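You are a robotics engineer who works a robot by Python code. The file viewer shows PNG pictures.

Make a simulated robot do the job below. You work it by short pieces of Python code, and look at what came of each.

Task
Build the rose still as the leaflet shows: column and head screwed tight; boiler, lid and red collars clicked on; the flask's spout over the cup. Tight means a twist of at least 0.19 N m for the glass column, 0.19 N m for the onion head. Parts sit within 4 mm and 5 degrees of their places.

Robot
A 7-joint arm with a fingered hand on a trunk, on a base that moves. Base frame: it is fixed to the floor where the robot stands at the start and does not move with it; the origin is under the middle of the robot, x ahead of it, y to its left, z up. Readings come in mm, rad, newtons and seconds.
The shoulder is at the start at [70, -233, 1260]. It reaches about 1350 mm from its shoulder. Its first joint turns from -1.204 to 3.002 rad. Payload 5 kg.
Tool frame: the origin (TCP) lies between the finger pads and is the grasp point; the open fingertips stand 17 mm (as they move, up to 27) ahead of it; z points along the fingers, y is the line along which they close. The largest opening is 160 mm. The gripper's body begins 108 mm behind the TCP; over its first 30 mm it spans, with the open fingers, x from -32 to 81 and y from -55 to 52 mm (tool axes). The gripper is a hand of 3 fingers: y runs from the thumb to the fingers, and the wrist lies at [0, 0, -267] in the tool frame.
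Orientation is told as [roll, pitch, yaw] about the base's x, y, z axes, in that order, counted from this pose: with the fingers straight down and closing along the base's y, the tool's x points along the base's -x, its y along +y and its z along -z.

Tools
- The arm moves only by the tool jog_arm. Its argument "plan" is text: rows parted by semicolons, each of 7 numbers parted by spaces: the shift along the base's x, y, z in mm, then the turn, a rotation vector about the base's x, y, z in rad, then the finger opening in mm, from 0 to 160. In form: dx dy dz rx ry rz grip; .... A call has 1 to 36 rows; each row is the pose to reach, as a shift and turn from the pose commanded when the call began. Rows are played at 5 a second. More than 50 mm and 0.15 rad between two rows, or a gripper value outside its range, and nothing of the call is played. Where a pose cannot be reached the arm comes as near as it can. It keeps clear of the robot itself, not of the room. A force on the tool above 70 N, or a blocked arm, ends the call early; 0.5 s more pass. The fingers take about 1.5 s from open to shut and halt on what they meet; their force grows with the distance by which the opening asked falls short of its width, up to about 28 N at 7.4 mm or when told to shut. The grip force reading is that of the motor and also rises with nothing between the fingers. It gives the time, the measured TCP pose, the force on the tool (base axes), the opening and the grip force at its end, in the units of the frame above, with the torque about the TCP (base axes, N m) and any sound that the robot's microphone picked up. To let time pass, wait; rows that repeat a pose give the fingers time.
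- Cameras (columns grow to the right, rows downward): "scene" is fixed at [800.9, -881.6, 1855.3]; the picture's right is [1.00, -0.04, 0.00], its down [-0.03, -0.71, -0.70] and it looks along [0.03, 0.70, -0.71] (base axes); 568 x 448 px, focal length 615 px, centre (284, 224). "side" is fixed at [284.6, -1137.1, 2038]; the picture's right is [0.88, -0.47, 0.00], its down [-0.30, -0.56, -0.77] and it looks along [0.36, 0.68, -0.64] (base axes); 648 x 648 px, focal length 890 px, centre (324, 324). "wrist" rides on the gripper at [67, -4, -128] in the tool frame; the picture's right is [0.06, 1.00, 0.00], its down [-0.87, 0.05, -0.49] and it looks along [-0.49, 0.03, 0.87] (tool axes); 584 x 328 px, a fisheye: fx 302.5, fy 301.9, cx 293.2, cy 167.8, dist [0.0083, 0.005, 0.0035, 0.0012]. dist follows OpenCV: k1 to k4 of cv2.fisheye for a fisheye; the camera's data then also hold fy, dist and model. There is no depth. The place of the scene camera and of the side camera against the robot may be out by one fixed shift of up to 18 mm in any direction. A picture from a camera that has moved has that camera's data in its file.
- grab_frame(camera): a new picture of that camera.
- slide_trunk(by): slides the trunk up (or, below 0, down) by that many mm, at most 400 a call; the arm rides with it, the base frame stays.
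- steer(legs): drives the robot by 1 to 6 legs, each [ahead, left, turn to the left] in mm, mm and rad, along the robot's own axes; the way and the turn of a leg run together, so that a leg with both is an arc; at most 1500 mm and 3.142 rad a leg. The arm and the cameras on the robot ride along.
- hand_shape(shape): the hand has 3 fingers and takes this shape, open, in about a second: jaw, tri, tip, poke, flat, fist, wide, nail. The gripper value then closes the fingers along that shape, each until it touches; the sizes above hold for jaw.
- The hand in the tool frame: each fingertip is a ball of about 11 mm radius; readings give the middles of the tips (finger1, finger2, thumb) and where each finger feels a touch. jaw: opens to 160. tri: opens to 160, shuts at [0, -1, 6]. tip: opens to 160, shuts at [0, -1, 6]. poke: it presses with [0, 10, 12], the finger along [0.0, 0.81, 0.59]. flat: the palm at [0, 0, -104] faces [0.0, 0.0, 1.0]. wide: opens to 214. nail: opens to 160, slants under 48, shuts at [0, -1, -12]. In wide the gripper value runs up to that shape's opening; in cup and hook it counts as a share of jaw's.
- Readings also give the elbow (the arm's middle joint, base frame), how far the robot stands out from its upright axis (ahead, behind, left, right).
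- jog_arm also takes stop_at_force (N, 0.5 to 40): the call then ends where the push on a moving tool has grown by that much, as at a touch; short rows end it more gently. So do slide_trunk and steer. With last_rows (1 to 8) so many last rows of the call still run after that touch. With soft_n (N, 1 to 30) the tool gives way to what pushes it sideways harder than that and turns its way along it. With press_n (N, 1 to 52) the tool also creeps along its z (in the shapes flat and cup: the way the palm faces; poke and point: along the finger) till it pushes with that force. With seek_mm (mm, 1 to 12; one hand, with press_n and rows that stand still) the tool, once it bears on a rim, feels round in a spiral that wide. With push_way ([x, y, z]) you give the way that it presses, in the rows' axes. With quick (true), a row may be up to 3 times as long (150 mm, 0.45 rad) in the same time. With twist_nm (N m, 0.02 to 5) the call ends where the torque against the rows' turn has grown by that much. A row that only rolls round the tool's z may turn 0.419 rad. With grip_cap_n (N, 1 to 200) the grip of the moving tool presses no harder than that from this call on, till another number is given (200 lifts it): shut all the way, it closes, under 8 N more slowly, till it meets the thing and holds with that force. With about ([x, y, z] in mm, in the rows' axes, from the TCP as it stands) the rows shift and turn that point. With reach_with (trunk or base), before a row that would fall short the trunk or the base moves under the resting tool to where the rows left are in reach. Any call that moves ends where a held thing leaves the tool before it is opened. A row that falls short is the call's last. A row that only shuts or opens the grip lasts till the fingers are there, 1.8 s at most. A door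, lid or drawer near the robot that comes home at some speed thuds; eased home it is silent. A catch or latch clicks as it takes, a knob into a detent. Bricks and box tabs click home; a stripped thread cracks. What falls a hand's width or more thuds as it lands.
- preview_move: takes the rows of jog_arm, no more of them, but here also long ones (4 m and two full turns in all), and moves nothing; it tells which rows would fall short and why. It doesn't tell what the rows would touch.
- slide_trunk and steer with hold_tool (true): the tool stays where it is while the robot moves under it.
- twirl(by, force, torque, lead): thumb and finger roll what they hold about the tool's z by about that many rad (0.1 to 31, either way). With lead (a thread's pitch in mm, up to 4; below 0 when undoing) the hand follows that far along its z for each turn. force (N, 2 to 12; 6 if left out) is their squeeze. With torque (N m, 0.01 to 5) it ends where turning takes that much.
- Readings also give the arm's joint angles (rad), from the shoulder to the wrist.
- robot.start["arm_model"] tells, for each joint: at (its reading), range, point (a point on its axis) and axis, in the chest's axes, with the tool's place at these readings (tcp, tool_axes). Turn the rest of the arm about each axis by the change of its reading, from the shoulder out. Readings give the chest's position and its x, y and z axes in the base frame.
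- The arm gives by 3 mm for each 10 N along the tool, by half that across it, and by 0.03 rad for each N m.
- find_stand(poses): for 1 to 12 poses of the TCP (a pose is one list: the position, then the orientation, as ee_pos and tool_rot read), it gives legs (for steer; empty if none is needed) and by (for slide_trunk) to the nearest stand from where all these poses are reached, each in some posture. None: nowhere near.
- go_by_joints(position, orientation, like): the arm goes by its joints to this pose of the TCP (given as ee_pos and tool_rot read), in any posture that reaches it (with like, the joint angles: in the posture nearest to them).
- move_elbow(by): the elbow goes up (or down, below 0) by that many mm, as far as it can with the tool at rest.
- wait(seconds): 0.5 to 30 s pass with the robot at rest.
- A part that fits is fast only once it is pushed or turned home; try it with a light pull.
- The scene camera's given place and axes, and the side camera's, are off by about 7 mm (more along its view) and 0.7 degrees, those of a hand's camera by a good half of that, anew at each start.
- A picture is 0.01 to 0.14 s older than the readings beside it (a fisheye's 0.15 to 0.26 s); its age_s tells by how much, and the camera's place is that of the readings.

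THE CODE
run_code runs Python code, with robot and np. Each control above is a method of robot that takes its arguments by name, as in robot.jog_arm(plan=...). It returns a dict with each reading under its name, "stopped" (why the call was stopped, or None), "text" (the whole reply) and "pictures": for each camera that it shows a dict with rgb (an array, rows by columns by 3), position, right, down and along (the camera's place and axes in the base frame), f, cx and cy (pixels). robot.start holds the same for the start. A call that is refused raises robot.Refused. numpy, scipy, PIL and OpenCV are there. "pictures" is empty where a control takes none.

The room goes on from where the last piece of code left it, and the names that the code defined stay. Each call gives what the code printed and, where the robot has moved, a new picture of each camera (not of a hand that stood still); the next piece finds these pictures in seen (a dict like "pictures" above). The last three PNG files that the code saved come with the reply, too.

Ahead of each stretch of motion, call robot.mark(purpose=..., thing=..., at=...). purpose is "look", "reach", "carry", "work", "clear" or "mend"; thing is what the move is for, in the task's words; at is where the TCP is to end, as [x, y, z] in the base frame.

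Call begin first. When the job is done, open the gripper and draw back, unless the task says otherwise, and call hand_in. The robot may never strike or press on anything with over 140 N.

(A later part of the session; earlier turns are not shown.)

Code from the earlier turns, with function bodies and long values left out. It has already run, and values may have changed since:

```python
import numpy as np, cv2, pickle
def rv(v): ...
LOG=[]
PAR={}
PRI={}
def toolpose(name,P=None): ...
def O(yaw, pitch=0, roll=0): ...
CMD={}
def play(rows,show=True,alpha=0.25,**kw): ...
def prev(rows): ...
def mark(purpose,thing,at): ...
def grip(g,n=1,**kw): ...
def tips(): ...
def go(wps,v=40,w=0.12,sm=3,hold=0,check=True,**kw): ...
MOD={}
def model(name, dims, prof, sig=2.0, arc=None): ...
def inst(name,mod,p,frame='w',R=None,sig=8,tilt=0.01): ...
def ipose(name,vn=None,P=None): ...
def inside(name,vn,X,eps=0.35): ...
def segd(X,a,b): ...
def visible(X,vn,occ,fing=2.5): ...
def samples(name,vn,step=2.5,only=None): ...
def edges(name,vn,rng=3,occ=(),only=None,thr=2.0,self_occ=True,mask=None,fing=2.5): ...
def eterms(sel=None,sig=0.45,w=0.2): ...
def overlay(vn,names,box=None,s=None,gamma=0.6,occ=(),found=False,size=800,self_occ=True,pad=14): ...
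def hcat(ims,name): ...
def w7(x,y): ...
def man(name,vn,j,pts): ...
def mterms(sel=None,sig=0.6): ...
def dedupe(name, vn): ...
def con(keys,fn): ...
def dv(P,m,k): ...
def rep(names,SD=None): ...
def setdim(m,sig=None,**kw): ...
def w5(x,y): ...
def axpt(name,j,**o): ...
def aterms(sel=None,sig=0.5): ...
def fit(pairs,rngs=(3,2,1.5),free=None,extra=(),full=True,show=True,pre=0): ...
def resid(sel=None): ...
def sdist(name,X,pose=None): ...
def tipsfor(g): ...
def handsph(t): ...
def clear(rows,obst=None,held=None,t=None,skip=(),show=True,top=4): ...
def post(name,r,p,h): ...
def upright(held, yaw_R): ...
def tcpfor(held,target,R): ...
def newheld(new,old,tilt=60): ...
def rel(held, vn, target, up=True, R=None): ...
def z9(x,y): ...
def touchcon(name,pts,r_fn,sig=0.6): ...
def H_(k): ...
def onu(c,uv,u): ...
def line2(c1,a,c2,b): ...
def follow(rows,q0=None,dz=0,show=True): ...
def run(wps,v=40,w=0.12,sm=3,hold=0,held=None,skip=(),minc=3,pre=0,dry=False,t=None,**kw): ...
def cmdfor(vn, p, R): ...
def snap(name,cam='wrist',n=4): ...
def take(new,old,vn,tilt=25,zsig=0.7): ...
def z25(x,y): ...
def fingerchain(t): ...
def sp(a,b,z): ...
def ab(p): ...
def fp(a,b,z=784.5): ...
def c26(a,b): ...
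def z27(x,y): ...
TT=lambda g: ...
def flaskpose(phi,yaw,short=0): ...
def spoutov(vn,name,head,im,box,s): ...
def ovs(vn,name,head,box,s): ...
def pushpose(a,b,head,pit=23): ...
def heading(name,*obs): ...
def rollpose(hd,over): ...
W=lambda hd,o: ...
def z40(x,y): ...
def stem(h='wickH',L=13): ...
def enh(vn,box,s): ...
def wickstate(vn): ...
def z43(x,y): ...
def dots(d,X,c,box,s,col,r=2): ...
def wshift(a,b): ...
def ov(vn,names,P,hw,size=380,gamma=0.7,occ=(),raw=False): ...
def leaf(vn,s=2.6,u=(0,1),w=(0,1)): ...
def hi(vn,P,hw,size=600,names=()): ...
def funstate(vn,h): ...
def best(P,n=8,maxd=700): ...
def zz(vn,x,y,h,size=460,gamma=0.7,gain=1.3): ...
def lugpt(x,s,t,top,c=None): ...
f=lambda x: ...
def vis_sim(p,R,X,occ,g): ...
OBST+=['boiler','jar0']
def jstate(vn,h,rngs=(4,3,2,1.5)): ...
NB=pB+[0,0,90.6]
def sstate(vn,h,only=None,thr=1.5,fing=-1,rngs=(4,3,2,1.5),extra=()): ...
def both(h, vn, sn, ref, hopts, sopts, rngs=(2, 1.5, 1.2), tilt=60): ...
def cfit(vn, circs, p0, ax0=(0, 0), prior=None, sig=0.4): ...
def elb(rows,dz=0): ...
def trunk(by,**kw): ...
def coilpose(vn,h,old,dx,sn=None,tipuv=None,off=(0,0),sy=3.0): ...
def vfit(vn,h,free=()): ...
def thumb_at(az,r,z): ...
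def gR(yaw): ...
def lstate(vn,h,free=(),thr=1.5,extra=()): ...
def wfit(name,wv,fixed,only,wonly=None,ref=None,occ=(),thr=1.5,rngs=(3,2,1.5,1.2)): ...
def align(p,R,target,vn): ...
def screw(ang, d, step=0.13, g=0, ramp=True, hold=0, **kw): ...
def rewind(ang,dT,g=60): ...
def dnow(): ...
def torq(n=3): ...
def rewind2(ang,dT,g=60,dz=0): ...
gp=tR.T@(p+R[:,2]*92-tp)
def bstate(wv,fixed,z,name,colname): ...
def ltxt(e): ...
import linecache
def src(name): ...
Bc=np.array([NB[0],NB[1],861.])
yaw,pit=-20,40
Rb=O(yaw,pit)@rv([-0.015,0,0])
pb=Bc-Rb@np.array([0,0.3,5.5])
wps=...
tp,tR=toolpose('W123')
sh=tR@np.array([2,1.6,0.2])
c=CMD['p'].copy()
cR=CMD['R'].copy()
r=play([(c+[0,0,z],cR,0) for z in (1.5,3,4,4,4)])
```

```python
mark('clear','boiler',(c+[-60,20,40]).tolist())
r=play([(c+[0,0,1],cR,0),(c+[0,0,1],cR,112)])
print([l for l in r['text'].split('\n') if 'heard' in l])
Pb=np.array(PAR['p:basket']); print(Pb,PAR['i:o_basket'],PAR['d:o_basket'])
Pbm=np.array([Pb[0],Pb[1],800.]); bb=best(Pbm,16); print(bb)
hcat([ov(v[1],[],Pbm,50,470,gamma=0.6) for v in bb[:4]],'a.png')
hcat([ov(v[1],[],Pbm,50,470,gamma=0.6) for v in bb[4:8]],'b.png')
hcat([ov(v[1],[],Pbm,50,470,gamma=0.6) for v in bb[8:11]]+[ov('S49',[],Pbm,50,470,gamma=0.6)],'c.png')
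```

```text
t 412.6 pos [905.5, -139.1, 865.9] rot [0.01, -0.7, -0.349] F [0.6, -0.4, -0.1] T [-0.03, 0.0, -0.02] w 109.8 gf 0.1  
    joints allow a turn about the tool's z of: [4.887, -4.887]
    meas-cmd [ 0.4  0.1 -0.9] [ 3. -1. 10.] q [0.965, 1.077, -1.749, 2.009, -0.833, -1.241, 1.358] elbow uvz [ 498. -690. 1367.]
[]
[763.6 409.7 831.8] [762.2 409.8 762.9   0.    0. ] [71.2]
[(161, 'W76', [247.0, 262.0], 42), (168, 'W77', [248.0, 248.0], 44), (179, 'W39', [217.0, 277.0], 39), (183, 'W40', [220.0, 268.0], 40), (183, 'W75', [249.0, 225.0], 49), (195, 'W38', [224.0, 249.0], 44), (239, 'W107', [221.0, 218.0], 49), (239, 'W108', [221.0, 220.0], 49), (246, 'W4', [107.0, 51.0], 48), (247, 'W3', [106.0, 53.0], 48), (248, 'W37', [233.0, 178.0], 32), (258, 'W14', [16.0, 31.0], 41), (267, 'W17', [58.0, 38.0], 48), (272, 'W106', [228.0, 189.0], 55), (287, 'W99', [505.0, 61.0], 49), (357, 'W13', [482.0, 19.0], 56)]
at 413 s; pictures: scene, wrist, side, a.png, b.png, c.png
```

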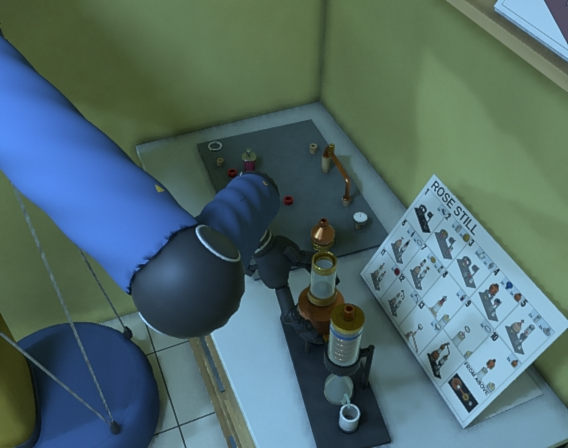

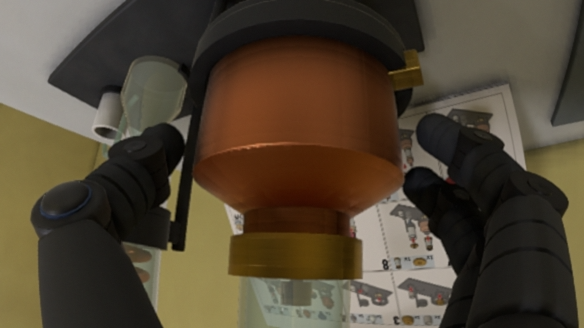

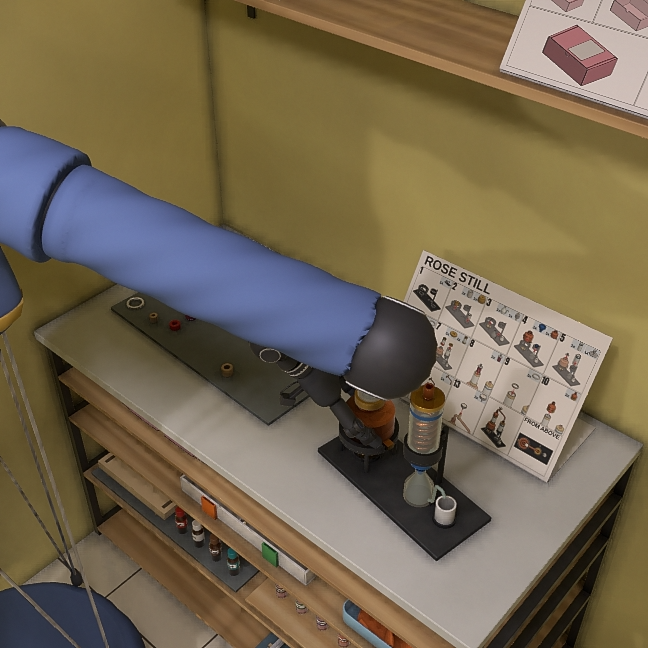

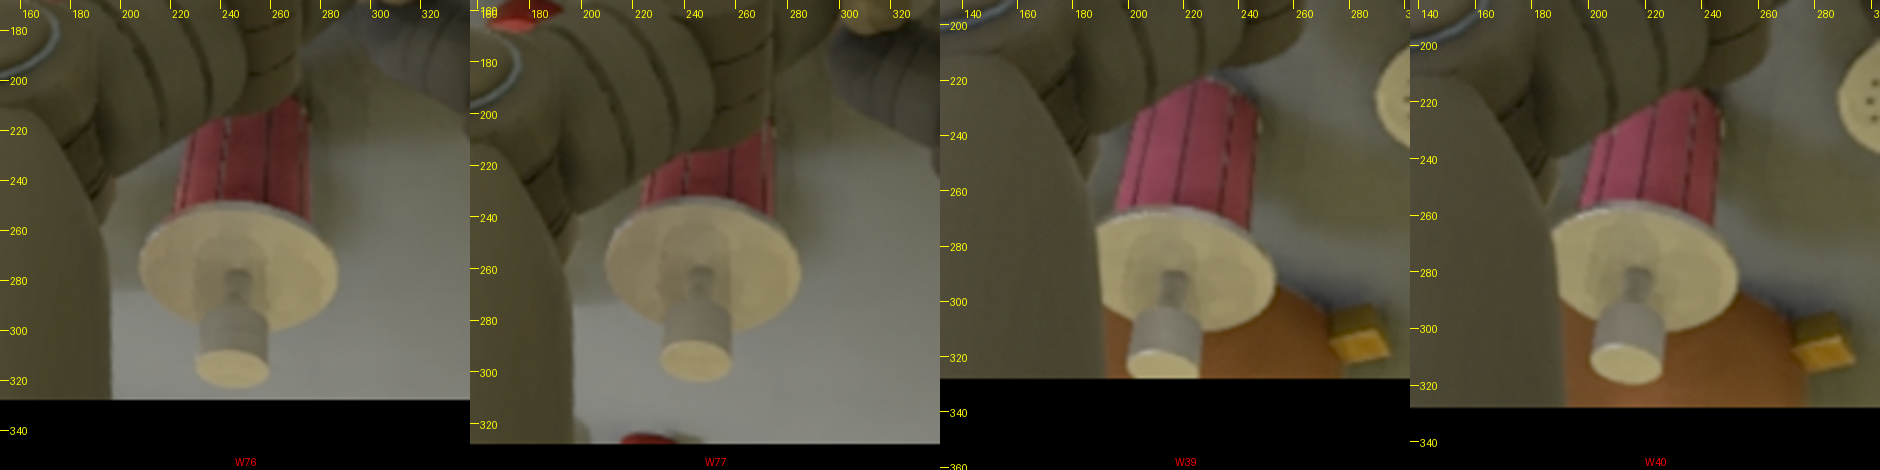

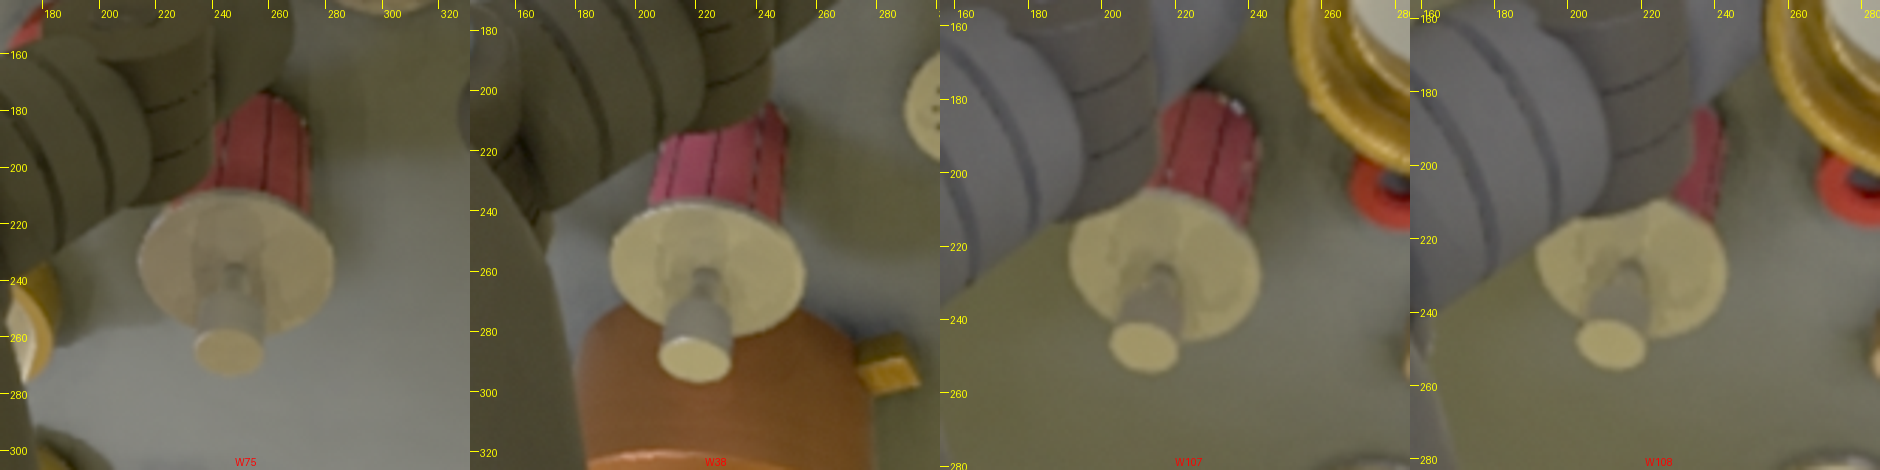

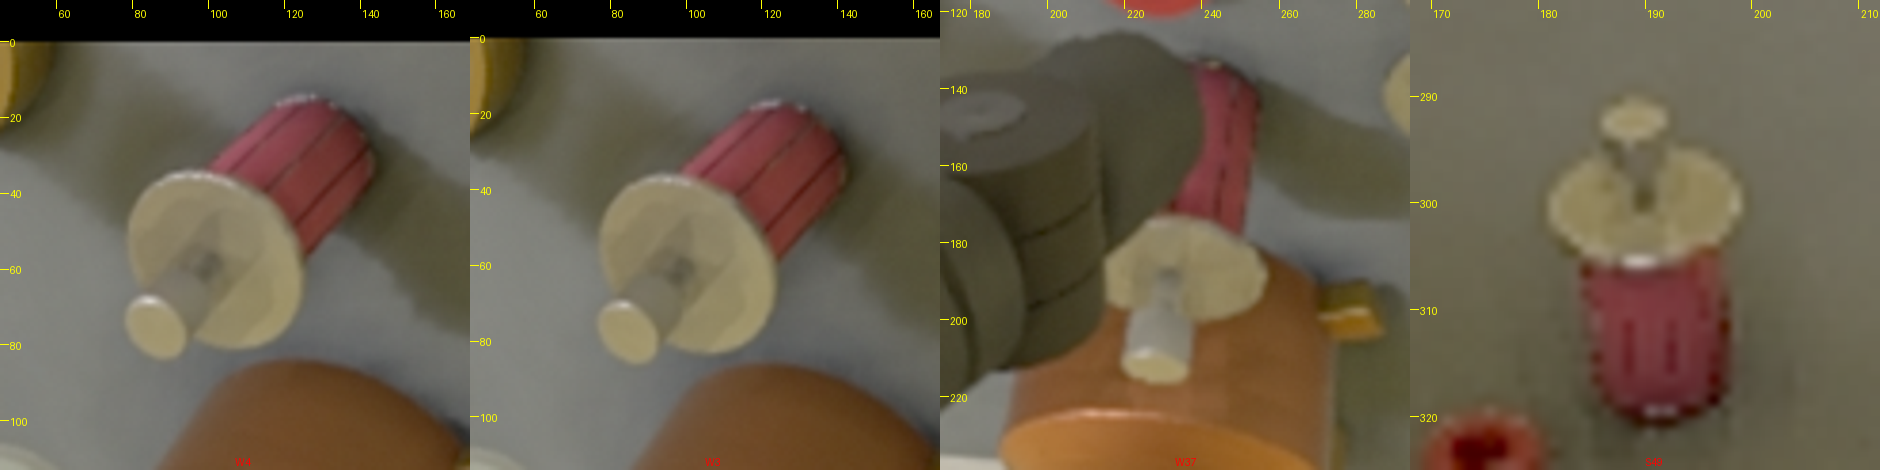

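```python
model('basket',dict(rb=14.5,h1=48.,r=19.8,t=2.0,rn=2.9,h2=62.,rk=6.5,h=72.),'[(0,0),(rb,0),(rb,h1),(r,h1),(r,h1+t),(rn,h1+t),(rn,h2),(rk,h2),(rk,h),(0,h)]',sig=2.0)
inst('bas0','basket',[763,409.5,760.2]); PRI['i:bas0'][1][2]=0.8
vs=['W76','W77','W75','W38','W107','W106','W4','W3','W99']
prs=[('bas0',v,dict(thr=1.5,fing=3,only=[1,2,3,4,7,8])) for v in vs]+[('bas0','S49',dict(thr=1.5,only=[1,2,3,4,7,8]))]
fit(prs,rngs=(5,4,3,2,1.5),full=False,free=['i:bas0','d:basket']+['v:'+v for v in vs if v not in ('W106','W107','W99')],show=False)
print(PAR['i:bas0'],{k:round(float(x),1) for k,x in zip(MOD['basket']['names'],PAR['d:basket'])}); resid(lambda a,b:a=='bas0')
hcat([ov(v,['bas0'],Pbm,50,470,gamma=0.6) for v in ['W76','W4','W106','S49']],'a.png')
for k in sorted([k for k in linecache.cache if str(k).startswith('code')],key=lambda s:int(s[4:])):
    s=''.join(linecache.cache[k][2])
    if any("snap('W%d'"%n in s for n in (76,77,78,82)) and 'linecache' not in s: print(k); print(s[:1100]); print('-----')
for e in LOG:
    if 205<e['clock']<240: print(e['clock'],e['ee_pos'],e['gripper_width'],e['gripper_force'],[l for l in e['text'].split('\n') if l.startswith('touch')])
```

```text
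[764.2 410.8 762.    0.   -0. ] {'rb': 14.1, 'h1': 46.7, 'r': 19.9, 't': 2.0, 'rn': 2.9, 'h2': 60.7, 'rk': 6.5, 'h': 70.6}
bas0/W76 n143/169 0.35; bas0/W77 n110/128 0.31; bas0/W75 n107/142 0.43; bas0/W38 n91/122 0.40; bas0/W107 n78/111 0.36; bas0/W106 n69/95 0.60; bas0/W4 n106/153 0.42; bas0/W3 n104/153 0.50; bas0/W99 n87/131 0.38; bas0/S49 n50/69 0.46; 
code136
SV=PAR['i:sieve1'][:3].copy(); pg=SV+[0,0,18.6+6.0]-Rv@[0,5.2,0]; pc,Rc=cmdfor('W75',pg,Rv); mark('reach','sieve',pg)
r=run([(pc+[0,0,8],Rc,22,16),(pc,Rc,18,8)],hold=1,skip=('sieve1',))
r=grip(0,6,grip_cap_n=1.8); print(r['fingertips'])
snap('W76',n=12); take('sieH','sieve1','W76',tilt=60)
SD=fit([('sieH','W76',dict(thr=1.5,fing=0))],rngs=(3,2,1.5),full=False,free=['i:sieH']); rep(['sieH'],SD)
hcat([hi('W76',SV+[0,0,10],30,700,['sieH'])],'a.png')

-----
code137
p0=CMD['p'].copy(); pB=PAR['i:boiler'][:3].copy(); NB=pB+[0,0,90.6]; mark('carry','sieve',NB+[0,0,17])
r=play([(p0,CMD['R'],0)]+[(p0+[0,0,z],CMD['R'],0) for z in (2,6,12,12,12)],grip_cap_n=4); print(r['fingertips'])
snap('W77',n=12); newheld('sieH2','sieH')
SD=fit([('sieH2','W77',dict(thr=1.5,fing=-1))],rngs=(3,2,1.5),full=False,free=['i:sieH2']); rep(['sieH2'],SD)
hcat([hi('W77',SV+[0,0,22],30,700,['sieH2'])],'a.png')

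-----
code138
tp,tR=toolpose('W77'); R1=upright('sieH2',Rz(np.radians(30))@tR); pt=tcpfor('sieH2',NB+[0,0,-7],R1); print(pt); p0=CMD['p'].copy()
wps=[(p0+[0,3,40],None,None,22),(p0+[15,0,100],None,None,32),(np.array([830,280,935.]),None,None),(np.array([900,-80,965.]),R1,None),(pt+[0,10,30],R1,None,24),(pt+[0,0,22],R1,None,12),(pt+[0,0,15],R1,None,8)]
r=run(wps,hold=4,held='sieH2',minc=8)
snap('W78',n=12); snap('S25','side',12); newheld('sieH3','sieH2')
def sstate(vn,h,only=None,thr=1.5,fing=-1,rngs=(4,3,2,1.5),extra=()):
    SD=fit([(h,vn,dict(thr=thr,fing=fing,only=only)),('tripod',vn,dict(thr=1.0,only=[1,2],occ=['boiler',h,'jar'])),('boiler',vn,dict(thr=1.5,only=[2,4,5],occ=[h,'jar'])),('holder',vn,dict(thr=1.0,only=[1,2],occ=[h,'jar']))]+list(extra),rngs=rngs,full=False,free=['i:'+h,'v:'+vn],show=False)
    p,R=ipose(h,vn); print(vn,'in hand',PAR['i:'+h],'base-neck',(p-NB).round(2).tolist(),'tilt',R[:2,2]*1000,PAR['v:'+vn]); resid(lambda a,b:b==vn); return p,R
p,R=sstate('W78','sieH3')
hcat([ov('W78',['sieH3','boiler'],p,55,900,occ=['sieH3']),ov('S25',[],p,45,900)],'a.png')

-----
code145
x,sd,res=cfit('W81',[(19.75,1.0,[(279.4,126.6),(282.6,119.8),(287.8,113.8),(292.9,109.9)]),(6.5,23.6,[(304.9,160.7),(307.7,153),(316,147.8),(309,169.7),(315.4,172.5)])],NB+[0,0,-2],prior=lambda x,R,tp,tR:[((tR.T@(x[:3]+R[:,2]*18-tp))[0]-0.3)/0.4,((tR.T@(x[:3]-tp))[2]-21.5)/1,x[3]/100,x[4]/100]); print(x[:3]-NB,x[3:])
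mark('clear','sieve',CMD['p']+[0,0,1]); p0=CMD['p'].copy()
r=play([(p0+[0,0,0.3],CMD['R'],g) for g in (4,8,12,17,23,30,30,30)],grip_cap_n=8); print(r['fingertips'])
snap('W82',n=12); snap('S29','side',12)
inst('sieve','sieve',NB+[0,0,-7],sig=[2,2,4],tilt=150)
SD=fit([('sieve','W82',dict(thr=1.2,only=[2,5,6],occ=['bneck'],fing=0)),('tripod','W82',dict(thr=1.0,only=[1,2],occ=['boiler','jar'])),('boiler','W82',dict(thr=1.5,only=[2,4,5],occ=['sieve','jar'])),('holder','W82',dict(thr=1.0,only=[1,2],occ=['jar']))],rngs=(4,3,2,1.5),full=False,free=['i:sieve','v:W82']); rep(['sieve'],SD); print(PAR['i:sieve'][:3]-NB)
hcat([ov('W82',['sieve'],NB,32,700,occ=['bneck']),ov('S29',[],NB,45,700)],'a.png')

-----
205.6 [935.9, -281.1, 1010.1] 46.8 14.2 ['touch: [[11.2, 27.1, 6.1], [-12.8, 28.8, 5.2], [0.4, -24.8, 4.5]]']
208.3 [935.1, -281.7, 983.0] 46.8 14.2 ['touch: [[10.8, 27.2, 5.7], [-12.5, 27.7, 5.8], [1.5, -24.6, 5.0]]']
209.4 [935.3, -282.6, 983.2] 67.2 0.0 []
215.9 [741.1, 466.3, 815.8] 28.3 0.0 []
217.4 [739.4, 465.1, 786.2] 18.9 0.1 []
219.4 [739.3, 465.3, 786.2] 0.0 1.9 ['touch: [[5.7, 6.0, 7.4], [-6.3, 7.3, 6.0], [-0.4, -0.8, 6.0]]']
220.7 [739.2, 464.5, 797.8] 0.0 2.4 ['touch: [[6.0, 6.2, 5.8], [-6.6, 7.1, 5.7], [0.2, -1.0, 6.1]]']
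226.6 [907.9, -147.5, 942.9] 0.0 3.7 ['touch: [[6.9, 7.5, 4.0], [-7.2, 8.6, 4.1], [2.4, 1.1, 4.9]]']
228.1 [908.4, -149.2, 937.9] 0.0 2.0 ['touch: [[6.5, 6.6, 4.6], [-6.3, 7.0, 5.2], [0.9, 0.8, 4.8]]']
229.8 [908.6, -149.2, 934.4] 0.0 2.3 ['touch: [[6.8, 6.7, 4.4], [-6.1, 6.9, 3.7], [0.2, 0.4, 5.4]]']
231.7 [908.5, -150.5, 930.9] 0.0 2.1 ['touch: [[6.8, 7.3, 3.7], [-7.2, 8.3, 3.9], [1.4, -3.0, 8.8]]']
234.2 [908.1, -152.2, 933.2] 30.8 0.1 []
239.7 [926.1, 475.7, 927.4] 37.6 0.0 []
at 413 s; pictures: a.png
```

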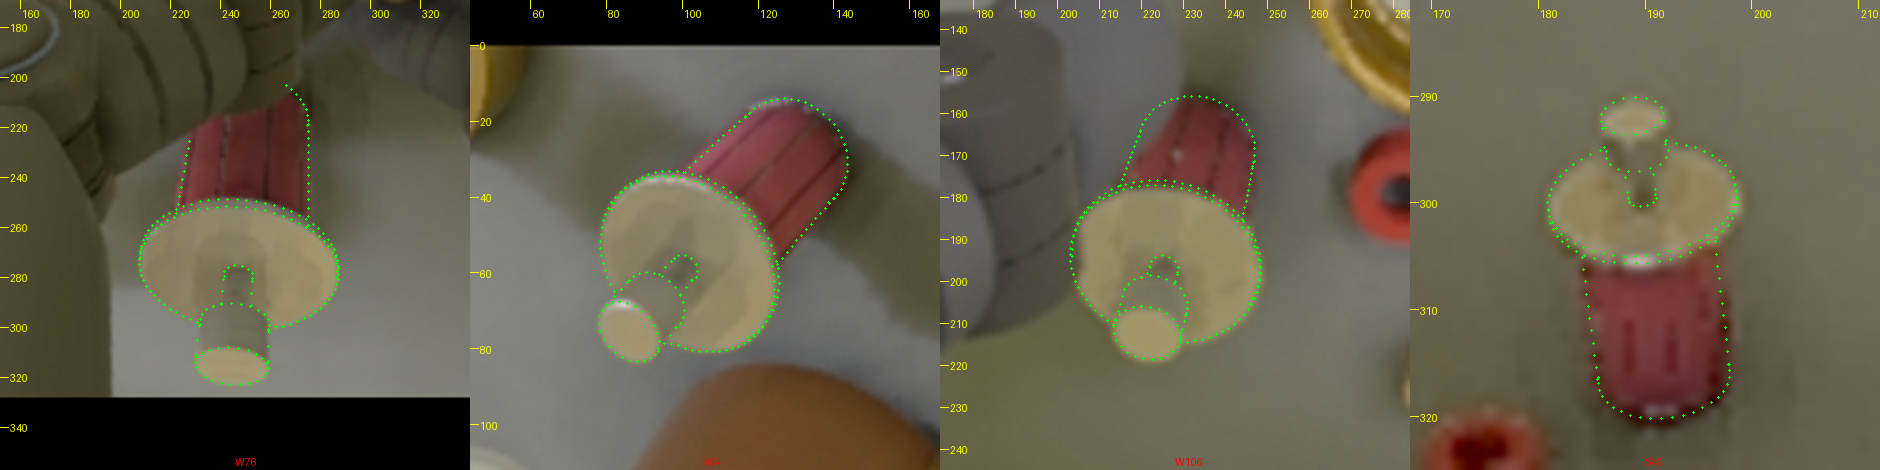

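```python
OBST.remove('o_basket'); OBST.append('bas0')
K0=PAR['i:bas0'][:3].copy()
Rv=gR(10); pg=K0+[0,0,66.5+6.0]-Rv@np.array([0,5.2,0]); print(pg)
c=CMD['p'].copy(); cR=CMD['R'].copy(); back=-cR[:,2]
wps=[(c+back*55,cR,112,25),(c+back*105+[-15,25,-10],O(-15,34),100),(np.array([775,200,925]),O(3,8),40),(pg+[0,-10,50],Rv,28),(pg+[0,0,34],Rv,28,20)]
rows=run(wps,hold=3,skip=('sieve',),dry=True)
```

```text
[765.1 405.7 834.3]
clear: [('boiler', (8.4, 'f2c', 0)), ('tripod', (11.7, 'f1c', 0)), ('bas0', (24.6, 'f1c', 19)), ('column', (28.5, 'palm', 0))]
joint margin (0.07, 6, 13) err 0.0 q [ 0.2 -0.1 -0.5  1.6  0.1 -1.9 -1. ] shelf (284, 15)
23 rows
at 413 s; pictures: none, as the robot has not moved
```

```python
wps=[(c+back*50,cR,112,25),(c+back*92,O(-18,28),106),(c+back*92+[-15,70,0],O(-8,10),80),(np.array([790,200,920]),gR(5),40),(pg+[0,-10,50],Rv,28),(pg+[0,0,34],Rv,28,20)]
rows=run(wps,hold=3,skip=('sieve',),dry=True)
print(clear(rows[2:],skip=('sieve',),show=False)[:5])
print(prev(rows))
```

```text
clear: [('boiler', (8.4, 'f2c', 0)), ('tripod', (11.7, 'f1c', 0)), ('bas0', (24.6, 'f1c', 21)), ('column', (28.5, 'f2c', 2))]
joint margin (0.17, 5, 2) err 0.0 q [ 1.3  0.2 -1.9  1.5 -1.1 -0.2  1.5] shelf (90, 18)
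25 rows
[('boiler', (8.6, 'f2c', 0)), ('tripod', (11.7, 'f1c', 0)), ('bas0', (24.6, 'f1c', 19)), ('column', (28.3, 'f2c', 0)), ('leg0', (34.0, 'f1c', 0))]
every row is in reach
fingertips at the last pose, as now bent (base frame): [[739.0, 468.0, 863.0], [769.0, 473.0, 863.0], [778.0, 339.0, 860.0]]
at 413 s; pictures: scene, wrist, side
```

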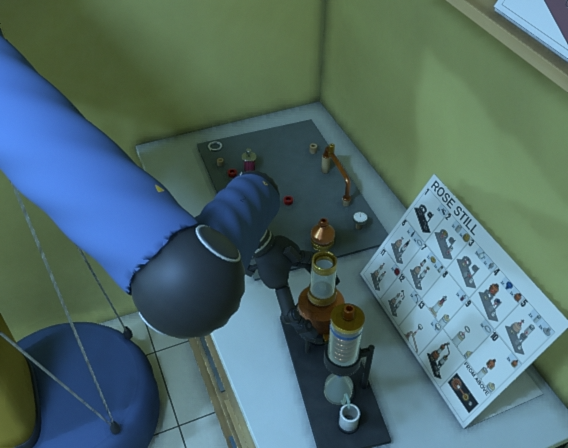

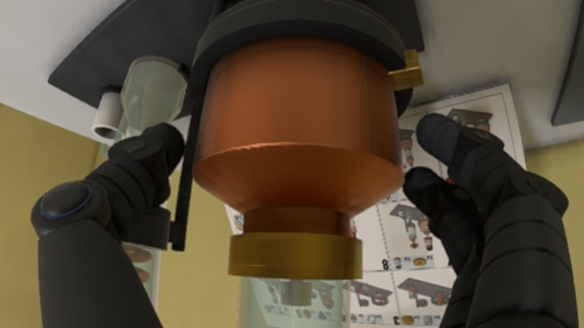

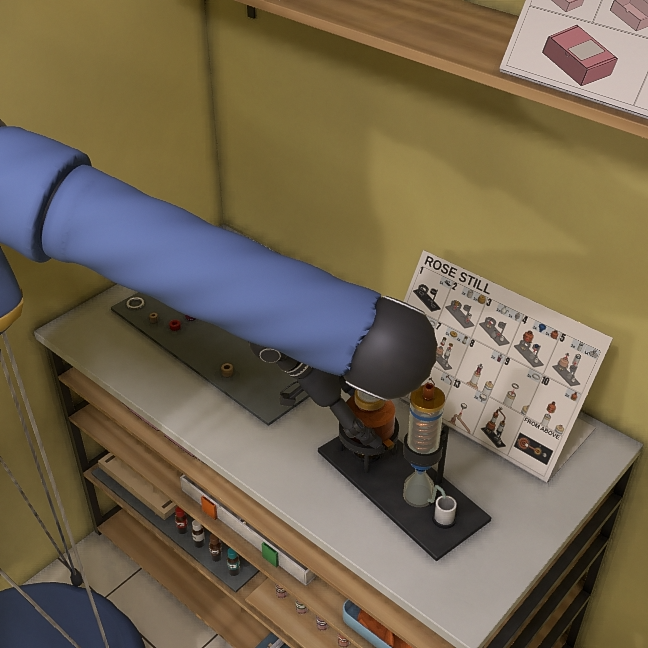

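```python
mark('reach','petal basket',pg.tolist())
r=run(wps,hold=3,skip=('sieve',))
snap('W126','wrist'); snap('S65','side',4); snap('C55','scene',4)
fit([('bas0','W126',dict(thr=1.5,fing=2,only=[1,2,3,4,7,8]))],rngs=(6,4,3,2,1.5),full=False,free=['v:W126'],show=False); print(PAR['v:W126']); resid(lambda a,b:b=='W126')
hcat([ov('W126',['bas0'],K0+[0,0,45],45,800,gamma=0.6),ov('S65',['boiler','column'],NB+[0,0,10],110,800)],'a.png')
```

```text
clear: [('boiler', (8.4, 'f2c', 0)), ('tripod', (11.7, 'f1c', 0)), ('bas0', (24.6, 'f1c', 21)), ('column', (28.5, 'f2c', 2))]
joint margin (0.17, 5, 2) err 0.0 q [ 1.3  0.2 -1.9  1.5 -1.1 -0.2  1.5] shelf (90, 18)
t 418.3 pos [765.0, 405.5, 866.0] rot [0.036, 0.009, 0.177] F [-0.4, 0.3, -1.1] T [-0.02, 0.02, -0.01] w 27.8 gf 0.0  
    mean force: [0.12, 0.16, 0.04] | joints allow a turn about the tool's z of: [1.571, -4.887]
    meas-cmd [-0.1 -0.2 -2.3] [ 7. 10.  2.] q [1.257, 0.209, -1.815, 1.548, -1.215, -0.293, 1.492] elbow uvz [ 785. -299. 1367.]
[-0.1  3.1  1.7  0.3  0.2 -0. ]
bas0/W126 n105/160 0.49;
at 418 s; pictures: scene, wrist, side, a.png
```

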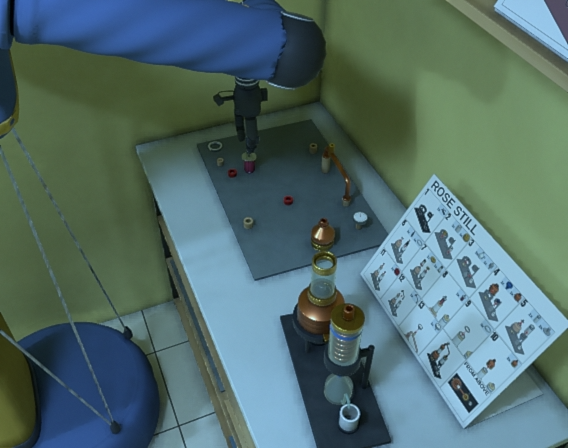

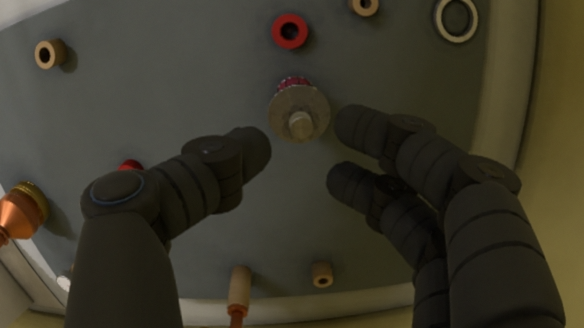

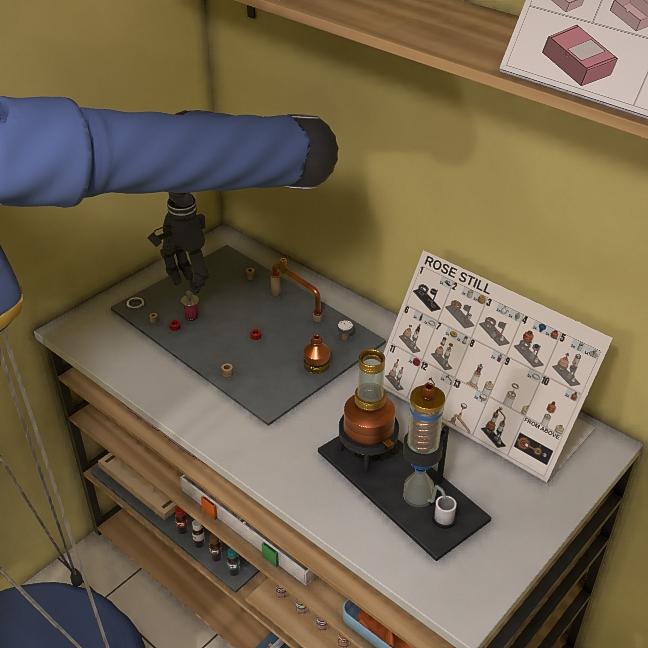

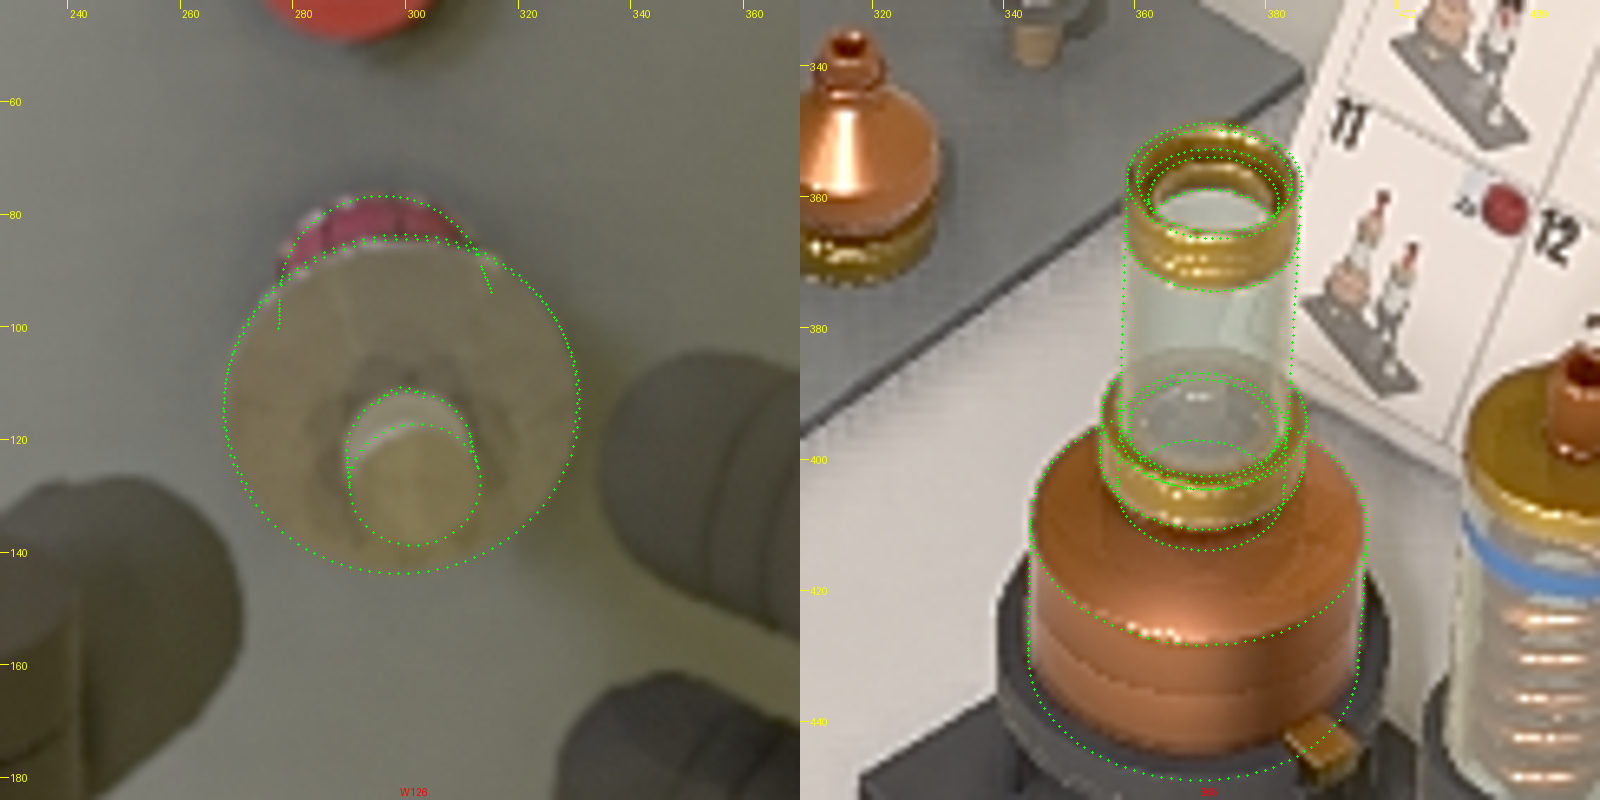

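```python
pc,Rc=cmdfor('W126',pg,Rv); print(pc)
r=run([(pc+[0,0,8],Rc,22,16),(pc,Rc,18,8)],hold=2,skip=('bas0',))
snap('W127','wrist'); PAR['v:W127'][:]=PAR['v:W126']; PRI['v:W127'][0][:]=PAR['v:W126']
fit([('bas0','W127',dict(thr=1.5,fing=0,only=[1,2,3,4,7,8]))],rngs=(4,3,2,1.5),full=False,free=['v:W127'],show=False); print(PAR['v:W127']); resid(lambda a,b:b=='W127')
tp,tR=toolpose('W127'); gp=tR.T@(K0+[0,0,66.5]-tp); print(gp,tips())
hcat([ov('W127',['bas0'],K0+[0,0,55],40,800,gamma=0.6)],'a.png')
```

```text
[764.8 403.  834.8]
clear: [('col1', (52.3, 'f1c', 4)), ('floor', (55.0, 'f1c', 6)), ('wickholder', (65.7, 'f1c', 6)), ('ring1', (107.0, 'f1b', 6))]
joint margin (0.33, 5, 6) err 0.0 q [ 1.3  0.2 -1.9  1.5 -1.1 -0.3  1.5] shelf (100, 0)
t 420.0 pos [767.0, 405.2, 834.2] rot [0.026, -0.003, 0.179] F [-0.1, 0.0, -0.5] T [0.01, -0.01, -0.03] w 17.6 gf 0.1  
    mean force: [0.22, -0.07, -0.09] | joints allow a turn about the tool's z of: [1.571, -4.712]
    meas-cmd [ 2.2  2.2 -0.6] [7. 8. 8.] q [1.232, 0.194, -1.848, 1.506, -1.178, -0.316, 1.468] elbow uvz [ 779. -290. 1350.]
Traceback (most recent call last):
  File "code239", line 3, in <module>
    snap('W127','wrist'); PAR['v:W127'][:]=PAR['v:W126']; PRI['v:W127'][0][:]=PAR['v:W126']
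                          ~~~^^^^^^^^^^
KeyError: 'v:W127'
at 420 s; pictures: scene, wrist, side
```

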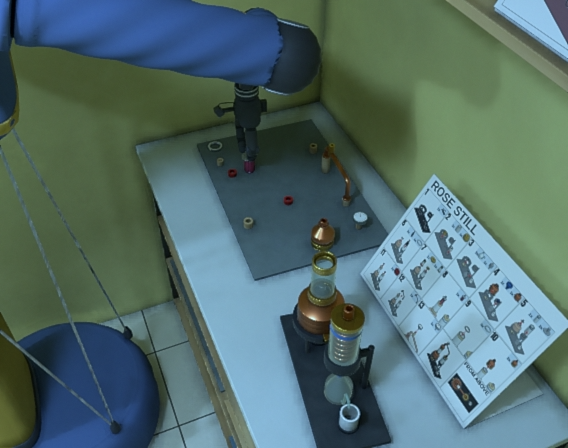

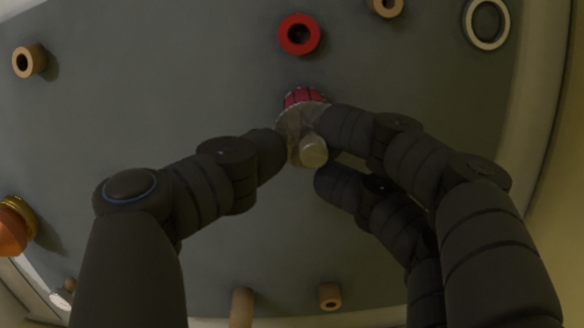

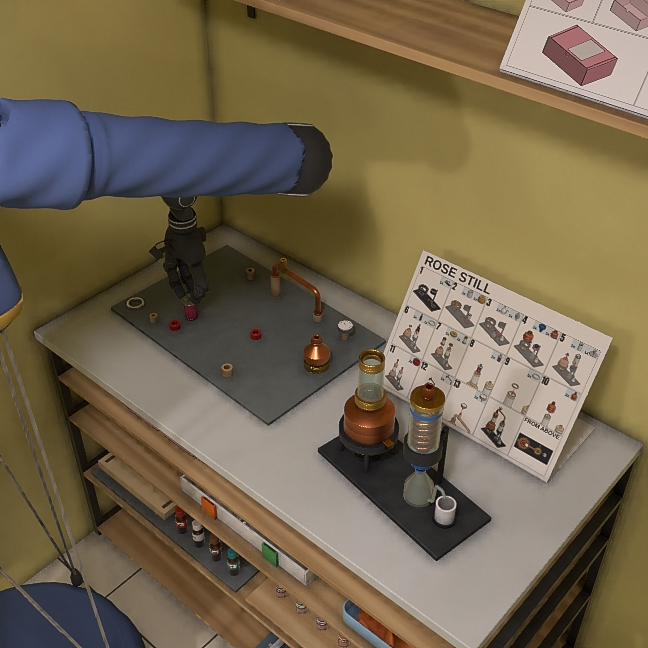

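```python
fit([('bas0','W127',dict(thr=1.5,fing=0,only=[1,2,3,4,7,8]))],rngs=(6,4,3,2,1.5),full=False,free=['v:W127'],show=False); print(PAR['v:W127']); resid(lambda a,b:b=='W127')
tp,tR=toolpose('W127'); gp=tR.T@(K0+[0,0,66.5]-tp); print(gp,tips())
hcat([ov('W127',['bas0'],K0+[0,0,55],40,800,gamma=0.6)],'a.png')
```

```text
[-0.5 -0.4  0.7 -0.8  0.4  0. ]
bas0/W127 n93/143 0.49; 
[0.7 6.2 5.7] [[ 14.6  19.    5.6]
 [-14.5  18.9   6.1]
 [  0.1 -20.7   5. ]]
at 420 s; pictures: a.png
```

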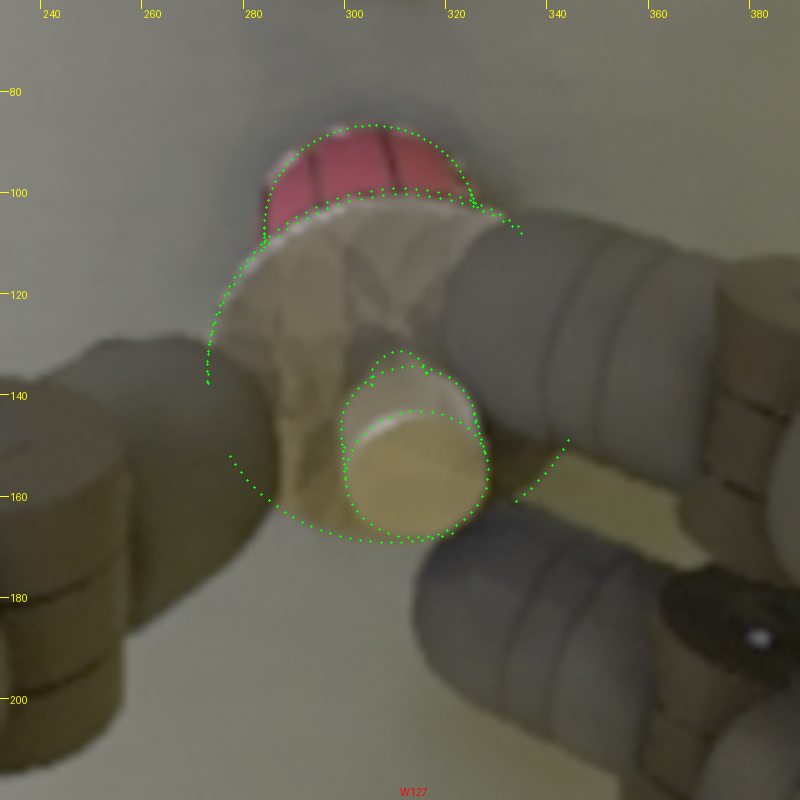

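```python
sh=tR@np.array([0.6,0.8,0]); c=CMD['p']+sh; cR=CMD['R'].copy()
r=play([(c,cR,18)]+[(c,cR,0)]*6,grip_cap_n=2.2); print(r['fingertips'])
snap('W128','wrist'); take('basH','bas0','W127',tilt=60)
PAR['i:basH'][:2]-=[0.6,0.8]; PRI['i:basH'][0][:2]-=[0.6,0.8]
mark('carry','petal basket',(NB+[0,0,112]).tolist())
p0=CMD['p'].copy()
r=play([(p0+[0,0,z],CMD['R'],0) for z in (2,7,14,20,20,20)]); print(r['fingertips'])
snap('W129','wrist')
fit([('basH','W129',dict(thr=1.5,fing=-1,only=[1,2,3,4,7,8]))],rngs=(4,3,2,1.5),full=False,free=['i:basH'],show=False); print(PAR['i:basH']); resid(lambda a,b:b=='W129')
P,Rq=ipose('basH','W129'); print(P-K0,Rq[:2,2]*1000)
hcat([ov('W129',['basH'],P+[0,0,55],40,800,gamma=0.6)],'a.png')
```

```text
t 422.3 pos [765.1, 404.9, 833.1] rot [0.026, -0.003, 0.179] F [0.0, 0.2, 0.3] T [-0.01, 0.0, -0.01] w 0.0 gf 2.1  
    mean force: [0.0, 0.1, -0.34] | touch: [[6.2, 5.7, 7.2], [-5.4, 4.1, 5.3], [-0.8, -0.6, 6.5]] | joints allow a turn about the tool's z of: [1.571, -4.887]
    meas-cmd [ 1.   1.2 -1.7] [7. 8. 8.] q [1.23, 0.194, -1.848, 1.506, -1.18, -0.316, 1.47] elbow uvz [ 785. -288. 1351.]
[[15.1, 7.7, 7.0], [-14.1, 6.2, 6.5], [-0.1, -11.9, 4.7]]
t 423.6 pos [763.4, 403.2, 854.1] rot [0.026, -0.003, 0.179] F [0.7, 0.2, -0.2] T [-0.02, -0.03, -0.01] w 0.0 gf 2.2  
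    mean force: [0.16, -0.25, -0.02] | touch: [[5.8, 6.5, 7.0], [-6.1, 5.4, 5.6], [-0.2, -1.3, 6.0]] | joints allow a turn about the tool's z of: [1.571, -4.887]
    meas-cmd [-0.7 -0.5 -0.7] [7. 8. 8.] q [1.25, 0.202, -1.833, 1.539, -1.206, -0.312, 1.494] elbow uvz [ 782. -294. 1360.]
[[15.1, 7.7, 7.0], [-14.1, 6.2, 6.5], [-0.1, -11.9, 4.7]]
[ -0.6   1.3  72.6 -36.9  -7.4]
basH/W129 n66/90 0.60; 
[ 0.7 -4.4 19.3] [-7.8 34.9]
at 424 s; pictures: scene, wrist, side, a.png
```

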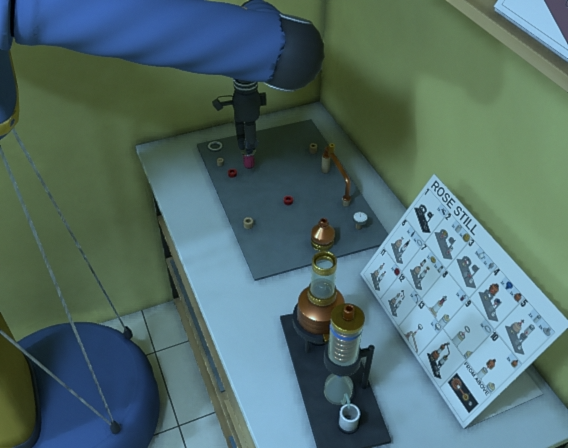

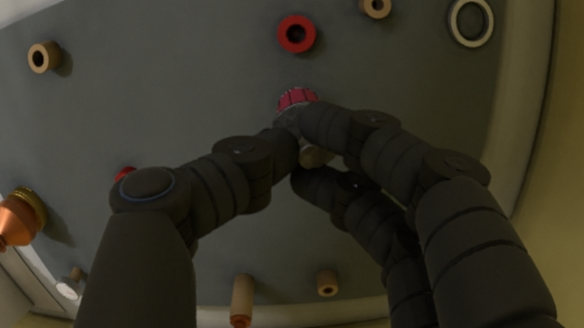

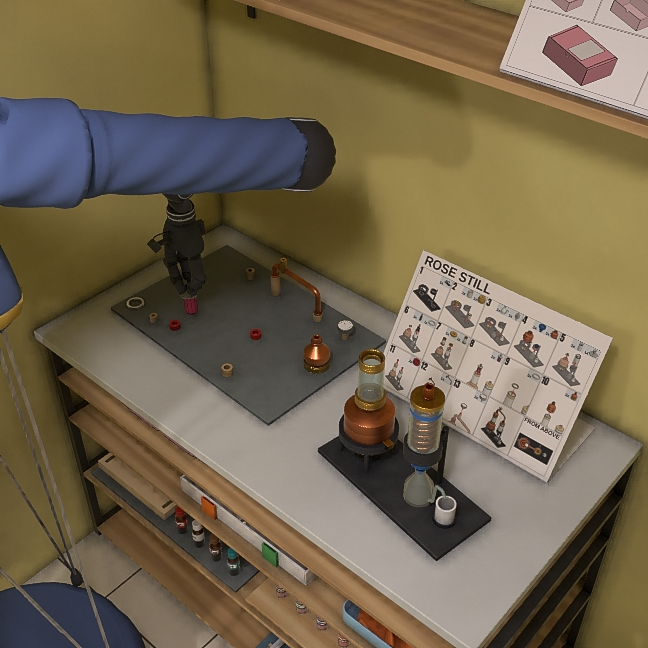

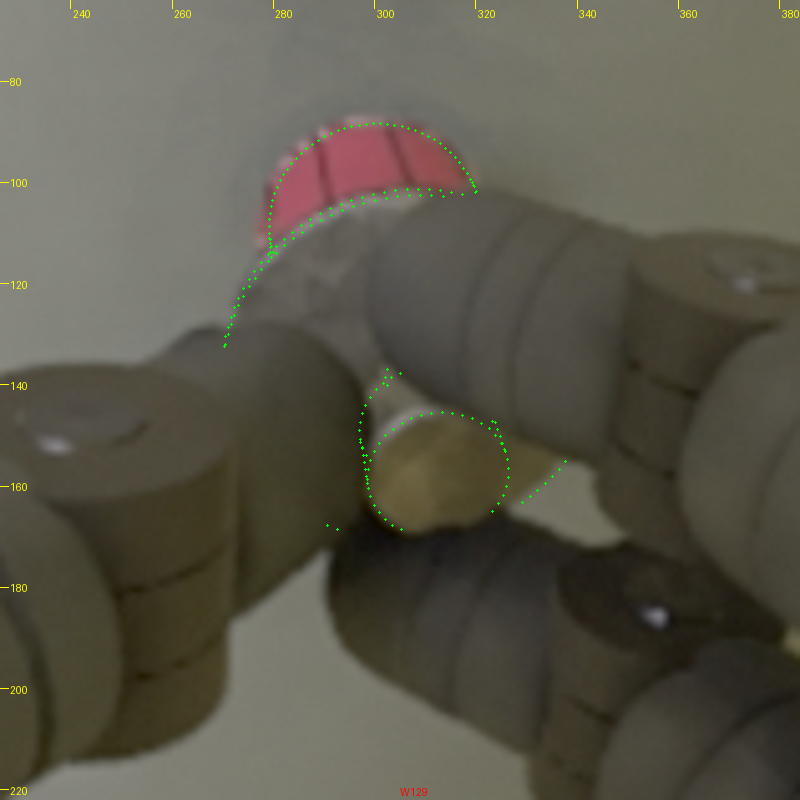

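```python
if 'bas0' in OBST: OBST.remove('bas0')
CTOP=PAR['i:column'][:3]+[0,0,103.2]; print(CTOP)
tp,tR=toolpose('W129'); R1=upright('basH',tR); pt=tcpfor('basH',CTOP+[0,0,8],R1); print(pt)
p0=CMD['p'].copy()
wps=[(p0+[3,-10,45],None,0,22),(np.array([815,230,1000.]),None,0,36),(np.array([895,-70,1112.]),R1,0,36),(pt+[0,4,22],R1,0,24),(pt,R1,0,10)]
r=run(wps,hold=4,held='basH',minc=5)
snap('W130','wrist'); snap('S66','side',4); snap('C56','scene',4)
tp,tR=toolpose('W130'); q,Rq=ipose('basH','W130')
inst('basW','basket',q,tilt=60)
def colref(wv,name): return [('tripod',wv,dict(thr=1.0,only=[1,2],occ=['boiler',name,'jar','column'])),('boiler',wv,dict(thr=1.5,only=[2],occ=[name,'jar','column'])),('column',wv,dict(thr=1.5,only=[1,2,3,4,5,6],occ=[name],fing=0)),('lid',wv,dict(thr=1.5,only=[3,4],occ=['coil'],fing=1))]
p,R=wfit('basW','W130',['S66','C56'],[1,2,3,4,7,8],ref=colref('W130','basW'),rngs=(4,3,2,1.5)); print(p-CTOP, p+R[:,2]*46.7-CTOP)
hcat([ov('W130',['basW','column'],CTOP+[0,0,20],55,640,gamma=0.7),ov('S66',['basW','column'],CTOP+[0,0,25],60,640,gamma=0.7),ov('C56',['basW','column'],CTOP+[0,0,25],60,640,gamma=0.7)],'b.png')
```

```text
[ 910.4 -140.8 1005.7]
[ 910.7 -146.6 1086.1]
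clear: [('column*', (10.4, 'held', 28)), ('floor*', (18.6, 'held', 0)), ('col1*', (25.6, 'held', 0)), ('column', (63.0, 'f1c', 28))]
joint margin (0.21, 5, 20) err 0.0 q [ 1.7  1.2 -2.   2.  -1.2 -0.   0.9] shelf (71, 4)
t 430.2 pos [912.2, -145.3, 1084.3] rot [0.066, 0.001, 0.182] F [-0.5, 0.2, -1.3] T [-0.02, -0.02, 0.0] w 0.0 gf 2.4  
    mean force: [0.1, 0.04, -0.13] | touch: [[6.6, 5.8, 7.5], [-6.0, 4.7, 5.5], [0.0, -0.1, 5.5]] | joints allow a turn about the tool's z of: [2.094, -3.84]
    meas-cmd [ 1.5  1.3 -1.8] [4. 3. 3.] q [1.6, 1.241, -1.834, 2.0, -1.3, -0.054, 0.918] elbow uvz [ 475. -736. 1544.]
basW base [910.64, -141.23, 1013.6] tilt [ 9.5 24. ] in hand [0.97, -0.23, 70.18] v [ 0.2  0.3 -1.   1.3 -0.5  0.6]
basW/W130 n49/80 0.46; basW/S66 n56/84 0.67; basW/C56 n56/80 0.56; tripod/W130 n59/106 0.40; boiler/W130 n66/67 0.33; column/W130 n165/238 0.67; lid/W130 n109/135 0.51; 
[ 0.3 -0.4  7.9] [ 0.7  0.7 54.6]
at 430 s; pictures: scene, wrist, side, b.png
```

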